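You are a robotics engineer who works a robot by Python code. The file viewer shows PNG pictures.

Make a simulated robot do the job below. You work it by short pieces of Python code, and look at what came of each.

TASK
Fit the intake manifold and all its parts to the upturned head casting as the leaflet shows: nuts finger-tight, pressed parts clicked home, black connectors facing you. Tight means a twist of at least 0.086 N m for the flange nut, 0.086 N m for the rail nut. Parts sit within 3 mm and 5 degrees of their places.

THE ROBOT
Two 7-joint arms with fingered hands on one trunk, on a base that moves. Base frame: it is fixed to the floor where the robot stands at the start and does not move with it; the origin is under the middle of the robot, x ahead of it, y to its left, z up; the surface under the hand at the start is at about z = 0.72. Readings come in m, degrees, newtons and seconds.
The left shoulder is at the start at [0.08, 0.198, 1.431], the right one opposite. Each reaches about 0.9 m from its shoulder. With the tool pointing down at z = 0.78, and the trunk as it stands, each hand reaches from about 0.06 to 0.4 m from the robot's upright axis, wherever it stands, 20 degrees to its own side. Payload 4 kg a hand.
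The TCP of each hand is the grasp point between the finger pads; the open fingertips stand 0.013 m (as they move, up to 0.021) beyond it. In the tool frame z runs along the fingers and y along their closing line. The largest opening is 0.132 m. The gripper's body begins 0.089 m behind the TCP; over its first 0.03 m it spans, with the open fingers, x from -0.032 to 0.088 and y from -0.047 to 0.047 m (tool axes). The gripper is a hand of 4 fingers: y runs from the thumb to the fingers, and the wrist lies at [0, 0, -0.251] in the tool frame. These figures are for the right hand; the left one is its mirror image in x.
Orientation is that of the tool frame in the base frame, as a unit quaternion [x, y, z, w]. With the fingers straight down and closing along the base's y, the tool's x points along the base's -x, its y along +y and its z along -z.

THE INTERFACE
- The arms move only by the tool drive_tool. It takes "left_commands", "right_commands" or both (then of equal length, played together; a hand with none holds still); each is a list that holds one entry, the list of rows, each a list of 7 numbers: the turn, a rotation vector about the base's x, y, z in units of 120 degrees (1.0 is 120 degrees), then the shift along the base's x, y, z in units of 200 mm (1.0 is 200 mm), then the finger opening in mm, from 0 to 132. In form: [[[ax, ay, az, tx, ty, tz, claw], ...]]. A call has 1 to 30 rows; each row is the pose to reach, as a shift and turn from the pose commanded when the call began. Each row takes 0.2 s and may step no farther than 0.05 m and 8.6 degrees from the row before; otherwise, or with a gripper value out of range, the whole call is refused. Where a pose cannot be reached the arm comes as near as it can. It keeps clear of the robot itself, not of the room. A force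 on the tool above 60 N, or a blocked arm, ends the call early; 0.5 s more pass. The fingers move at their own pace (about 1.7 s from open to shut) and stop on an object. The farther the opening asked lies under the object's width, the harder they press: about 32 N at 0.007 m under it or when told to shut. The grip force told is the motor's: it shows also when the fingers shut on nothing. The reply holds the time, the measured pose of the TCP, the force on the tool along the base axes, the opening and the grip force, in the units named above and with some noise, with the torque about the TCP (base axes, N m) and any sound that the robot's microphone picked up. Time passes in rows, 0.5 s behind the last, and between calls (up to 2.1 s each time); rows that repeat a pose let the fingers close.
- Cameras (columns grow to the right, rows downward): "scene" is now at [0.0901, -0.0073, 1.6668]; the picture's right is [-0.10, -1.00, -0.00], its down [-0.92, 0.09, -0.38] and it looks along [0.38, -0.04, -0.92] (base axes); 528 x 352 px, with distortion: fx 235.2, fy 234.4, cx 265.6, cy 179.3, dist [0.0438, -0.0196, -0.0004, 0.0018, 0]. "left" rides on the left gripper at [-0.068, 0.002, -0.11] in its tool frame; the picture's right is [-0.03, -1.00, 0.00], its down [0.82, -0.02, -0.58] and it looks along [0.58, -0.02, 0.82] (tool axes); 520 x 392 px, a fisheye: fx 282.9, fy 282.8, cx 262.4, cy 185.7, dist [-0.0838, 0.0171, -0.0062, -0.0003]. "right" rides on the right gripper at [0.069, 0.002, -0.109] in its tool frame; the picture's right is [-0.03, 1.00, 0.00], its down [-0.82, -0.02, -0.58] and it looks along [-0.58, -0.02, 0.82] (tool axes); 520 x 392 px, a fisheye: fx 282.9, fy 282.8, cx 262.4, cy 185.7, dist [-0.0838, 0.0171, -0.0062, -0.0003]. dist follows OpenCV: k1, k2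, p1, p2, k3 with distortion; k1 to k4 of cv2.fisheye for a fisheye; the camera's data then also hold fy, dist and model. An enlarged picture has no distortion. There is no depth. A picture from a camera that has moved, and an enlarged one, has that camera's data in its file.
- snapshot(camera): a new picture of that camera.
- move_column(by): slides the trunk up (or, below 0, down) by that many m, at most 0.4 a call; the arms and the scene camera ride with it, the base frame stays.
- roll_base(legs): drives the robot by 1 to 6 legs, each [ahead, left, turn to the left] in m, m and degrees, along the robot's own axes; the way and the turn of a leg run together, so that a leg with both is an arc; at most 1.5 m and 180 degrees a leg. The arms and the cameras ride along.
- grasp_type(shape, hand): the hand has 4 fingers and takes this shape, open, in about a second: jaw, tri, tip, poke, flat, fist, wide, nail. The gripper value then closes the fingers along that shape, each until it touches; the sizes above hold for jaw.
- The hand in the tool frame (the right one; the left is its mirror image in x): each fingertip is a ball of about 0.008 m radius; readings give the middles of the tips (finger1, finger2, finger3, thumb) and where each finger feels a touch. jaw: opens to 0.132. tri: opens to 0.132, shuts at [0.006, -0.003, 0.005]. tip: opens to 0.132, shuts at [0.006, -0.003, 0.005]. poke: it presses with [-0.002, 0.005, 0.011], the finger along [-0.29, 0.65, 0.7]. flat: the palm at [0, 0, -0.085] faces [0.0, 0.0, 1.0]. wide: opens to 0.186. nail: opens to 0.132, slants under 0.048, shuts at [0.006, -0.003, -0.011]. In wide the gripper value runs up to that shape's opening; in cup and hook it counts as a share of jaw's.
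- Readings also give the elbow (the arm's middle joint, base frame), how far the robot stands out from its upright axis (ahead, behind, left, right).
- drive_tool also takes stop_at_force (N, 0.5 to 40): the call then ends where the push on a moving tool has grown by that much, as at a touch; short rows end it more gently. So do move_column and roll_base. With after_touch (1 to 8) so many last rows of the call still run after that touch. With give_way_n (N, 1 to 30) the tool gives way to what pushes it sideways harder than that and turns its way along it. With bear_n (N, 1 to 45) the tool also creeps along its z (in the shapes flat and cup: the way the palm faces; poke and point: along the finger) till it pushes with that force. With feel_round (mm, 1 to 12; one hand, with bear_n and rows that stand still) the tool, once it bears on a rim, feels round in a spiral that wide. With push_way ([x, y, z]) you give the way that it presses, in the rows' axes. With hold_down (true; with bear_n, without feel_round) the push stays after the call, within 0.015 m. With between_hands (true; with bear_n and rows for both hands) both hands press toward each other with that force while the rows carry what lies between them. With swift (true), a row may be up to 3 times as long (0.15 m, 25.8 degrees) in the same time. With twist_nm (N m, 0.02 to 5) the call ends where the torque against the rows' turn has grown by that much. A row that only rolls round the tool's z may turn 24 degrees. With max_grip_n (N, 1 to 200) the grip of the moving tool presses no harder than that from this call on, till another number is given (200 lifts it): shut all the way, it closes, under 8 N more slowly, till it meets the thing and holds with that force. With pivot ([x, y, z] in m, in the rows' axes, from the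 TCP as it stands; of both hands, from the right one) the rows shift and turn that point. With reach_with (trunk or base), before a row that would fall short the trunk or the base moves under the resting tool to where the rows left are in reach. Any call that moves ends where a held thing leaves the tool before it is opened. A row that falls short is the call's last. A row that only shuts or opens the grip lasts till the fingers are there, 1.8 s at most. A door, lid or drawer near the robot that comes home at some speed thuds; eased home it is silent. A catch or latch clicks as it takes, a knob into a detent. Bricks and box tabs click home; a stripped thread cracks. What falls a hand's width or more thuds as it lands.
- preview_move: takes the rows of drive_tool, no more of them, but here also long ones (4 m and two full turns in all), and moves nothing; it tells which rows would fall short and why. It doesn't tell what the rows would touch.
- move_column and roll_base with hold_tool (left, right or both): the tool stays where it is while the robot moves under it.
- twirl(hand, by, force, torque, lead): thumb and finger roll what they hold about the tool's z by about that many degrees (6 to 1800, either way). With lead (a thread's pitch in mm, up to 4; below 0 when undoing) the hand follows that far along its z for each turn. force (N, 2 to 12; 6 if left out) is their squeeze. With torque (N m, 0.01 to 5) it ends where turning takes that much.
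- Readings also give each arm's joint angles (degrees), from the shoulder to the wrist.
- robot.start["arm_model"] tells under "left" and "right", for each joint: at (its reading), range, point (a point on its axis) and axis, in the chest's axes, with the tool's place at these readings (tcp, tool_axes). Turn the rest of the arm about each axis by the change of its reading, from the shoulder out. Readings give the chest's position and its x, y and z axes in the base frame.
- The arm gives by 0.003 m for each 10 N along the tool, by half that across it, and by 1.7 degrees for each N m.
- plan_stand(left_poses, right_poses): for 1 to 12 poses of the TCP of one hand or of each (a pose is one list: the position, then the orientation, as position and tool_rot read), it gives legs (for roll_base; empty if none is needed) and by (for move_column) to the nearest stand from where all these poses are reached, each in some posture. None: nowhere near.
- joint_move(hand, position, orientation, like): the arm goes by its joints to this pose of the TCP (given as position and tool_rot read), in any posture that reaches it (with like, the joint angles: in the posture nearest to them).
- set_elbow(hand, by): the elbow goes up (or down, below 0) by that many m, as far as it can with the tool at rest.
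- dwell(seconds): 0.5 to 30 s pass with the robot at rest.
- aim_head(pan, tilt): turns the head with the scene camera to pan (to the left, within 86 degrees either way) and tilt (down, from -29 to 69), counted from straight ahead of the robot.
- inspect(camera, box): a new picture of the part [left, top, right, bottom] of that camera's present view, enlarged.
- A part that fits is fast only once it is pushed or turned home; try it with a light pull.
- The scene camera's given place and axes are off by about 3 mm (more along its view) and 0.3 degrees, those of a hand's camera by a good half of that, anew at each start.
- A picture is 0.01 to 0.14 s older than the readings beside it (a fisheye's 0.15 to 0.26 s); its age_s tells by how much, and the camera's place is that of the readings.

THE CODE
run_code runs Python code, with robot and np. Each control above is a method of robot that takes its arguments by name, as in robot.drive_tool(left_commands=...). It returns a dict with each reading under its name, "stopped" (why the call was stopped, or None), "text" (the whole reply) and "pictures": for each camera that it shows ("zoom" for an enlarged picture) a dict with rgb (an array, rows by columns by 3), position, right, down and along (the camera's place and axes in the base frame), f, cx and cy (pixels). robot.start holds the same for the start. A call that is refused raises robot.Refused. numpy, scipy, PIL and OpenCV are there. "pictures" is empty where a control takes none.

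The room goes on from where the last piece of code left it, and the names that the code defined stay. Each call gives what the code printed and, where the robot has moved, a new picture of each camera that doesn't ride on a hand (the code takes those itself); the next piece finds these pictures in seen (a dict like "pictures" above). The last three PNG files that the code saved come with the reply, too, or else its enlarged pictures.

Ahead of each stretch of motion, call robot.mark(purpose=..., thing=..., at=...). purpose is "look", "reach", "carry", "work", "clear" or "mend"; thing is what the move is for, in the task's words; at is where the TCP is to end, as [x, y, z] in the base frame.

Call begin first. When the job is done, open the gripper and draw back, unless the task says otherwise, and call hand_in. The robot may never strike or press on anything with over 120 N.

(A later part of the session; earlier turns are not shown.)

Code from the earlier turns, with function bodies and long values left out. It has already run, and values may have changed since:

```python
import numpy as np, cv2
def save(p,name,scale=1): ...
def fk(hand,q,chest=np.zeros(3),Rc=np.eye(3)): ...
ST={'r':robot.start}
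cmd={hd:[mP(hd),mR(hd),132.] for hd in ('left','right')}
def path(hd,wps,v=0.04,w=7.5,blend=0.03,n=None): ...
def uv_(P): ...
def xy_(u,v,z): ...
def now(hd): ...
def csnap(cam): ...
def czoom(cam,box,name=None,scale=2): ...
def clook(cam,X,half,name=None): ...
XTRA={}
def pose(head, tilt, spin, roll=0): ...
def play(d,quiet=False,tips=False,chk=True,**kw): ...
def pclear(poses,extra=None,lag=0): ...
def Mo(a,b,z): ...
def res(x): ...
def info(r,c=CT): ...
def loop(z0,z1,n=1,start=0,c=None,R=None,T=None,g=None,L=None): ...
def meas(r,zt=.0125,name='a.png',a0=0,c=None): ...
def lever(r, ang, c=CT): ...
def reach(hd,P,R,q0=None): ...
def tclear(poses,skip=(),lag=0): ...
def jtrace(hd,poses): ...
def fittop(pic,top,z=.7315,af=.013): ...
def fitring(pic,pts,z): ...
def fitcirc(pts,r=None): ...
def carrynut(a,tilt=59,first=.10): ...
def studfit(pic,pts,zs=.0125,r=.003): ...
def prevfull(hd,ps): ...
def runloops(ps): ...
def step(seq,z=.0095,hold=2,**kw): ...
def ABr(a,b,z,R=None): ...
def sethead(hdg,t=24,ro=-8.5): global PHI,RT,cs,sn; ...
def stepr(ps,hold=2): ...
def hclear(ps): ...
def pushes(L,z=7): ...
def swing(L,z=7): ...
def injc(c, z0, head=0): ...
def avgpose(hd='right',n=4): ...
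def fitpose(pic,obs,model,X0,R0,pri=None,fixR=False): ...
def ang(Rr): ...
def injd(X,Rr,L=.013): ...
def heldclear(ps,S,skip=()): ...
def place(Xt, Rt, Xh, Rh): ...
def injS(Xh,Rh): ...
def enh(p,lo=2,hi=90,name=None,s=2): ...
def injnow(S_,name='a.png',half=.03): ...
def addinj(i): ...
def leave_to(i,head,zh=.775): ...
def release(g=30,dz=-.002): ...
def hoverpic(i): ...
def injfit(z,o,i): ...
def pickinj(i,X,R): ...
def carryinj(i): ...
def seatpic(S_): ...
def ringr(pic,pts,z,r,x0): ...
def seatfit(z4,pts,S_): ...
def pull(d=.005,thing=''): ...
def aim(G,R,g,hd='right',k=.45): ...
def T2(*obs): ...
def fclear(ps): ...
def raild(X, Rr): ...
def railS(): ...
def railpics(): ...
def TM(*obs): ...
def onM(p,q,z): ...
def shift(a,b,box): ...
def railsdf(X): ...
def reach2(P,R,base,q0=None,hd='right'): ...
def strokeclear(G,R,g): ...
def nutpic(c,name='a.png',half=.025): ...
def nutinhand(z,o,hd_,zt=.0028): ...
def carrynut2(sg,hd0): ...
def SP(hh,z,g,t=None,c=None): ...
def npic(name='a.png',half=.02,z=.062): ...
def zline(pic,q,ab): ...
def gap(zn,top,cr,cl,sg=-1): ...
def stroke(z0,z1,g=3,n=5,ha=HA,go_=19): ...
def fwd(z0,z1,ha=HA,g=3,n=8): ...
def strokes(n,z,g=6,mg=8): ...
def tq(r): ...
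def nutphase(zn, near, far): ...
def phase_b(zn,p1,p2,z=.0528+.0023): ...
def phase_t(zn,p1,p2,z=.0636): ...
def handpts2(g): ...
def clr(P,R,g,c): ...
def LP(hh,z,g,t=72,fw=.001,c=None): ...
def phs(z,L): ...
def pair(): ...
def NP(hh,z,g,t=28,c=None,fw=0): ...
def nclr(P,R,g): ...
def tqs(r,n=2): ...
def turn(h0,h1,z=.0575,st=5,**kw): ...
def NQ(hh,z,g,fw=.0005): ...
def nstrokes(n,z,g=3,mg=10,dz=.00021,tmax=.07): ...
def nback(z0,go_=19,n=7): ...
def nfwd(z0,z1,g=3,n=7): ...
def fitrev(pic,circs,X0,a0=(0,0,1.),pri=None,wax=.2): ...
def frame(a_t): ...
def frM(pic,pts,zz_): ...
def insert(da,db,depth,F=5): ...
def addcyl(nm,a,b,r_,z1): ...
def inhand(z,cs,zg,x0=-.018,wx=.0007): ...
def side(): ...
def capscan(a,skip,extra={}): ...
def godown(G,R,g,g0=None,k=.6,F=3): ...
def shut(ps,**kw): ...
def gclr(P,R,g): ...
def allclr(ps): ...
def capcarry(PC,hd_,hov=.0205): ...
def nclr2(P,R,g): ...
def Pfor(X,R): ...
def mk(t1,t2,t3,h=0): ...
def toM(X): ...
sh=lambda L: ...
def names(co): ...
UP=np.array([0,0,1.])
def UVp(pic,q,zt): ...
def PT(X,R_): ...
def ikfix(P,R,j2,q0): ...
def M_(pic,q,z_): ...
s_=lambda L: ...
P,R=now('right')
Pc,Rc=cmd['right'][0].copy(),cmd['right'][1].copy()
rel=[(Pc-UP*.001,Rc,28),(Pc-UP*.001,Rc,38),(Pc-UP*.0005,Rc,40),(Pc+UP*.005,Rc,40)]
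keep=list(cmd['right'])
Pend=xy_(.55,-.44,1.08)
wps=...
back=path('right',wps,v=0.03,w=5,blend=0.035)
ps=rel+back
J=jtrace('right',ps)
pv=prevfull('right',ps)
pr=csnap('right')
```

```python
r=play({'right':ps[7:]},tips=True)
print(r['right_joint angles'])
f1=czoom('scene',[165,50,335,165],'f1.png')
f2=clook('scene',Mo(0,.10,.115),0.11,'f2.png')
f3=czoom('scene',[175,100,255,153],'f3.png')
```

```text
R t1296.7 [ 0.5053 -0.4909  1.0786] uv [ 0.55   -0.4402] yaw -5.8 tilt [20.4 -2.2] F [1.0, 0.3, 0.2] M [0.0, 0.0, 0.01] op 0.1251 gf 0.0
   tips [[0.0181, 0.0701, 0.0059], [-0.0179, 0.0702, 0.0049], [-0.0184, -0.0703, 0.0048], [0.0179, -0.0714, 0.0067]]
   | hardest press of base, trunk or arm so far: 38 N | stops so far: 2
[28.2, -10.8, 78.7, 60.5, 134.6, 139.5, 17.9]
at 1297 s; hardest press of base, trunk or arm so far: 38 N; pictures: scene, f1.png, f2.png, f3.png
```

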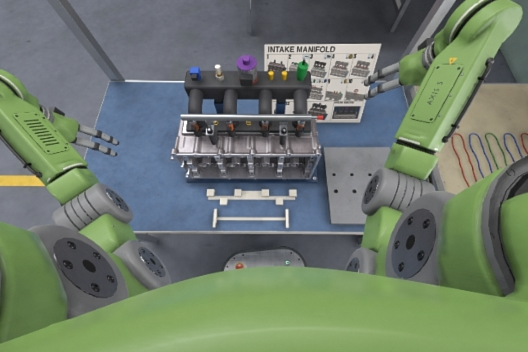

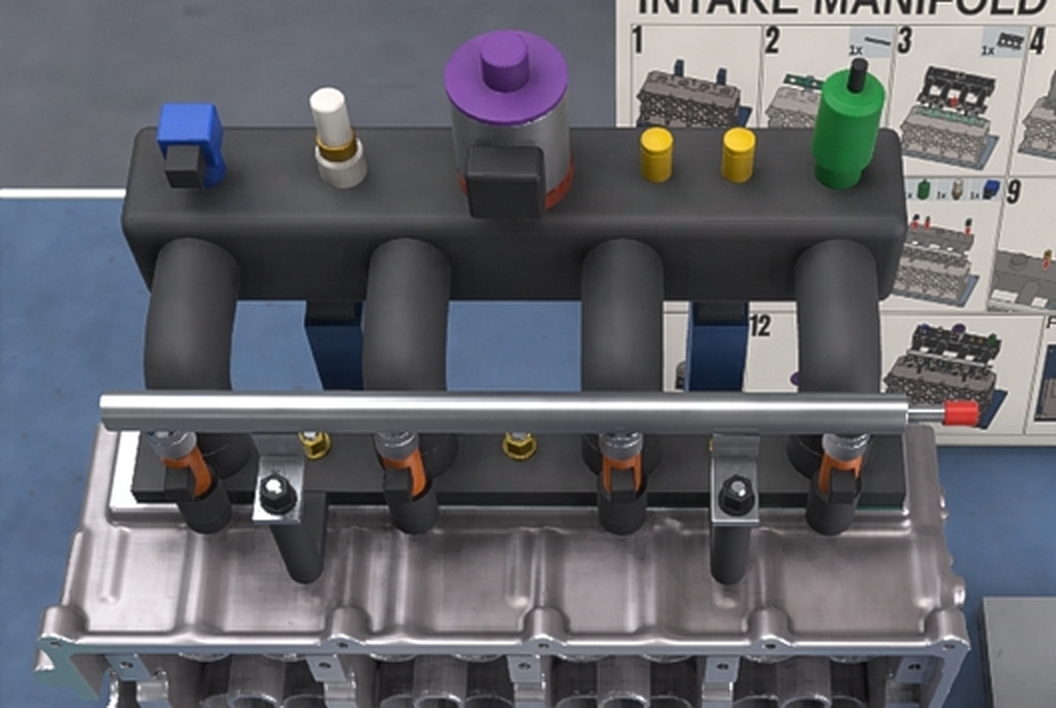

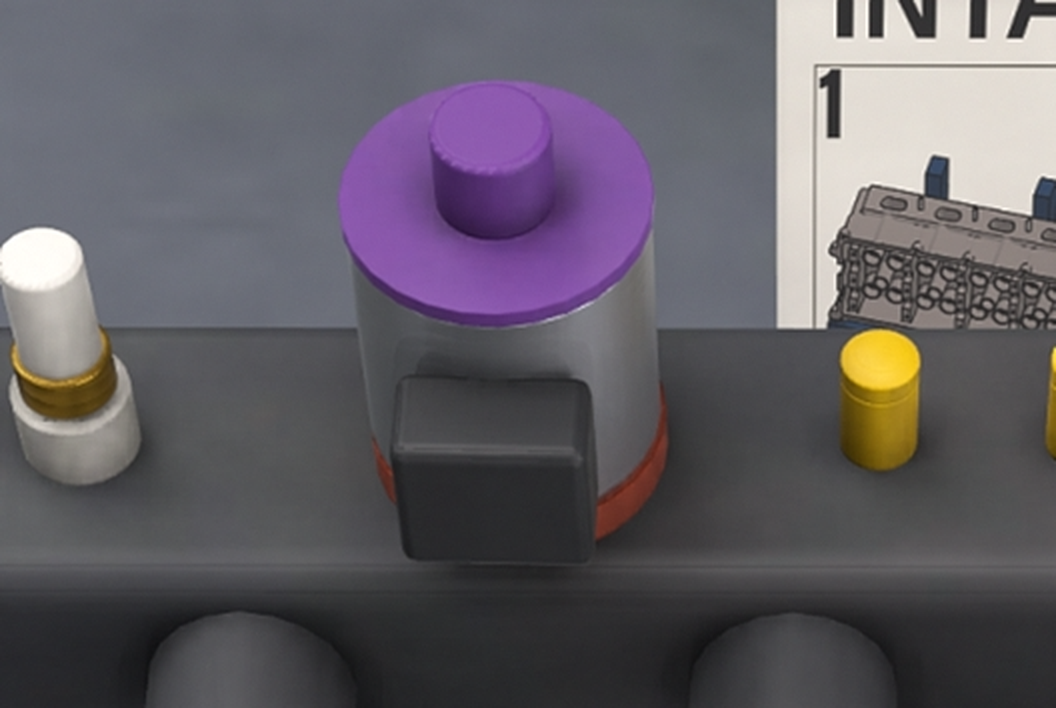

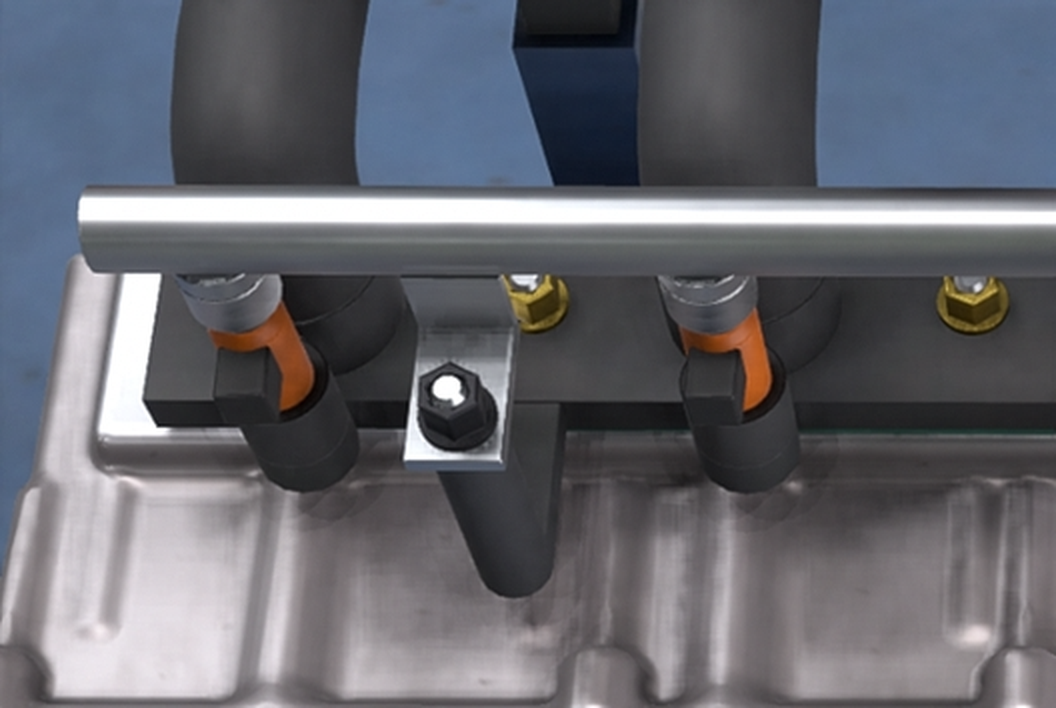

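```python
f4=czoom('scene',[245,100,325,153],'f4.png')
f5=czoom('scene',[326,97,370,126],'f5.png')
pr=csnap('right'); save(pr,'r.png',2)
print(ST['r']['left_opening'],ST['r']['right_opening'],ST['r']['left_force'],ST['r']['right_force'])
```

```text
0.131 0.1251 [0.5, -0.8, 0.1] [1.0, 0.3, 0.2]
at 1297 s; hardest press of base, trunk or arm so far: 38 N; pictures: f4.png, f5.png, r.png
```

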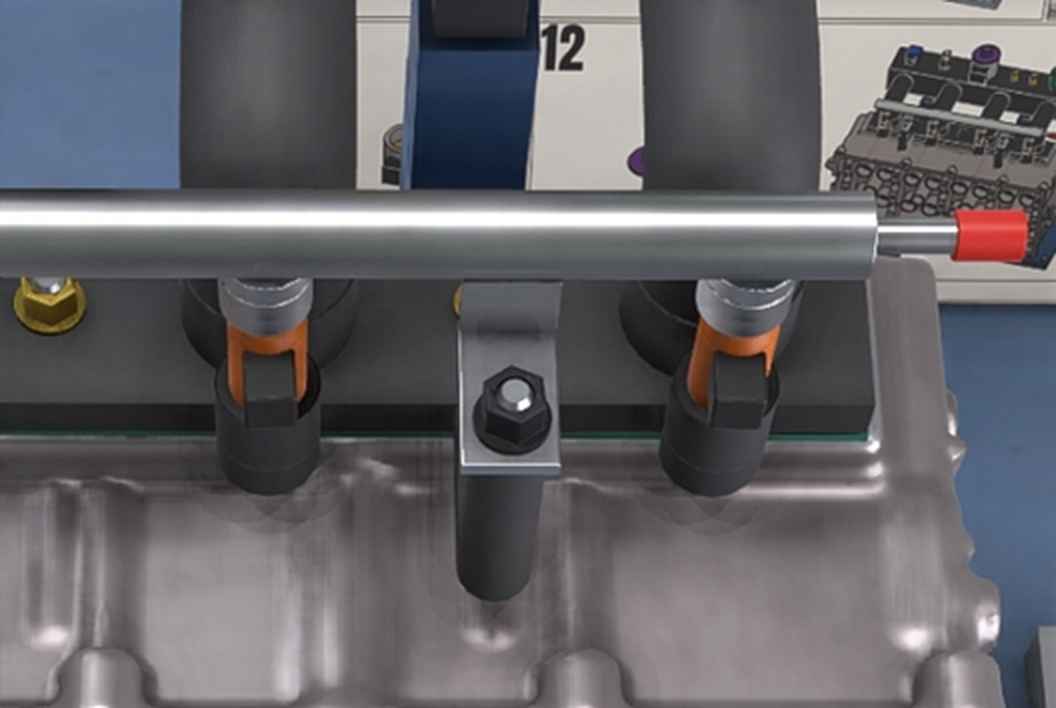

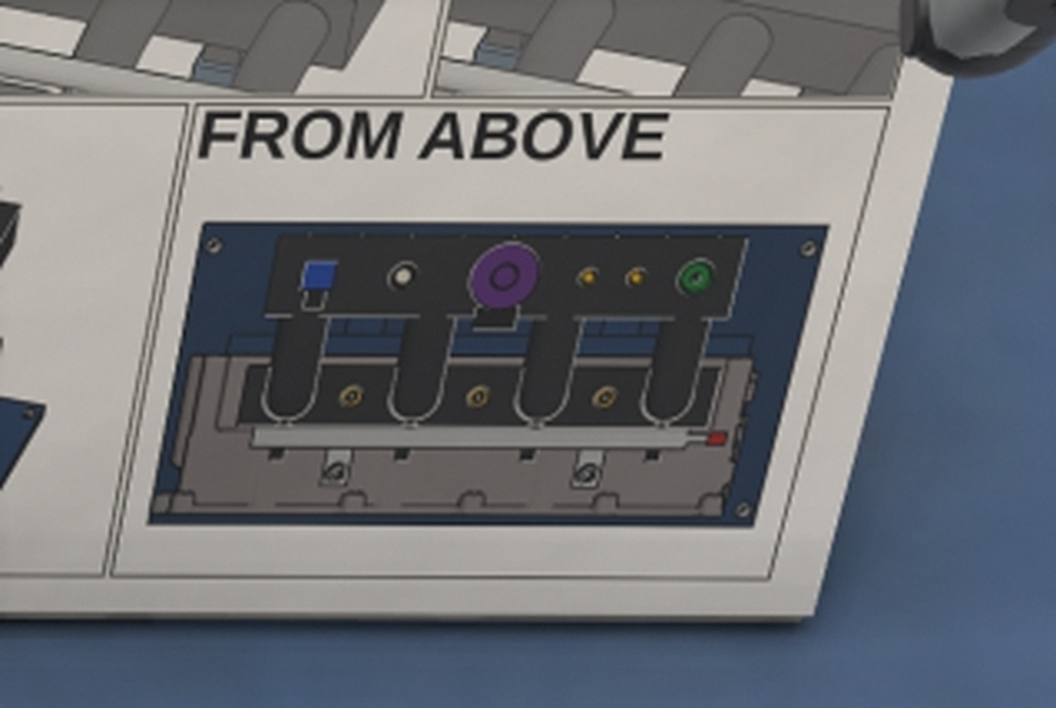

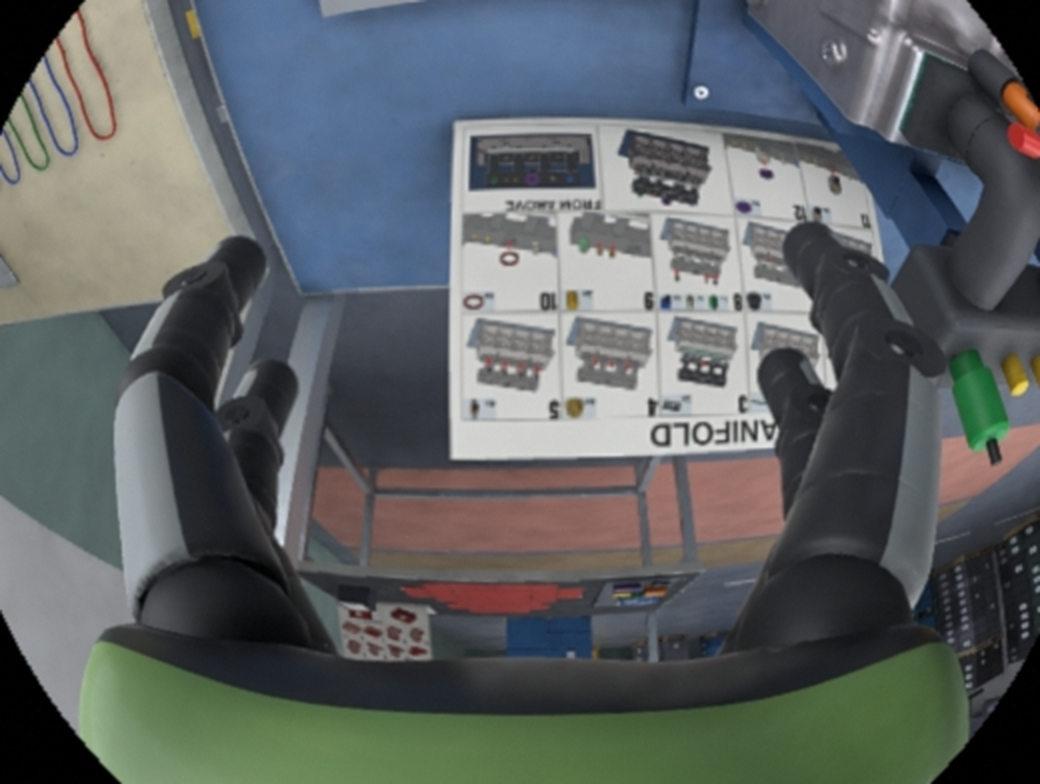

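Request:
hand_in()

```text
Handed in.
```

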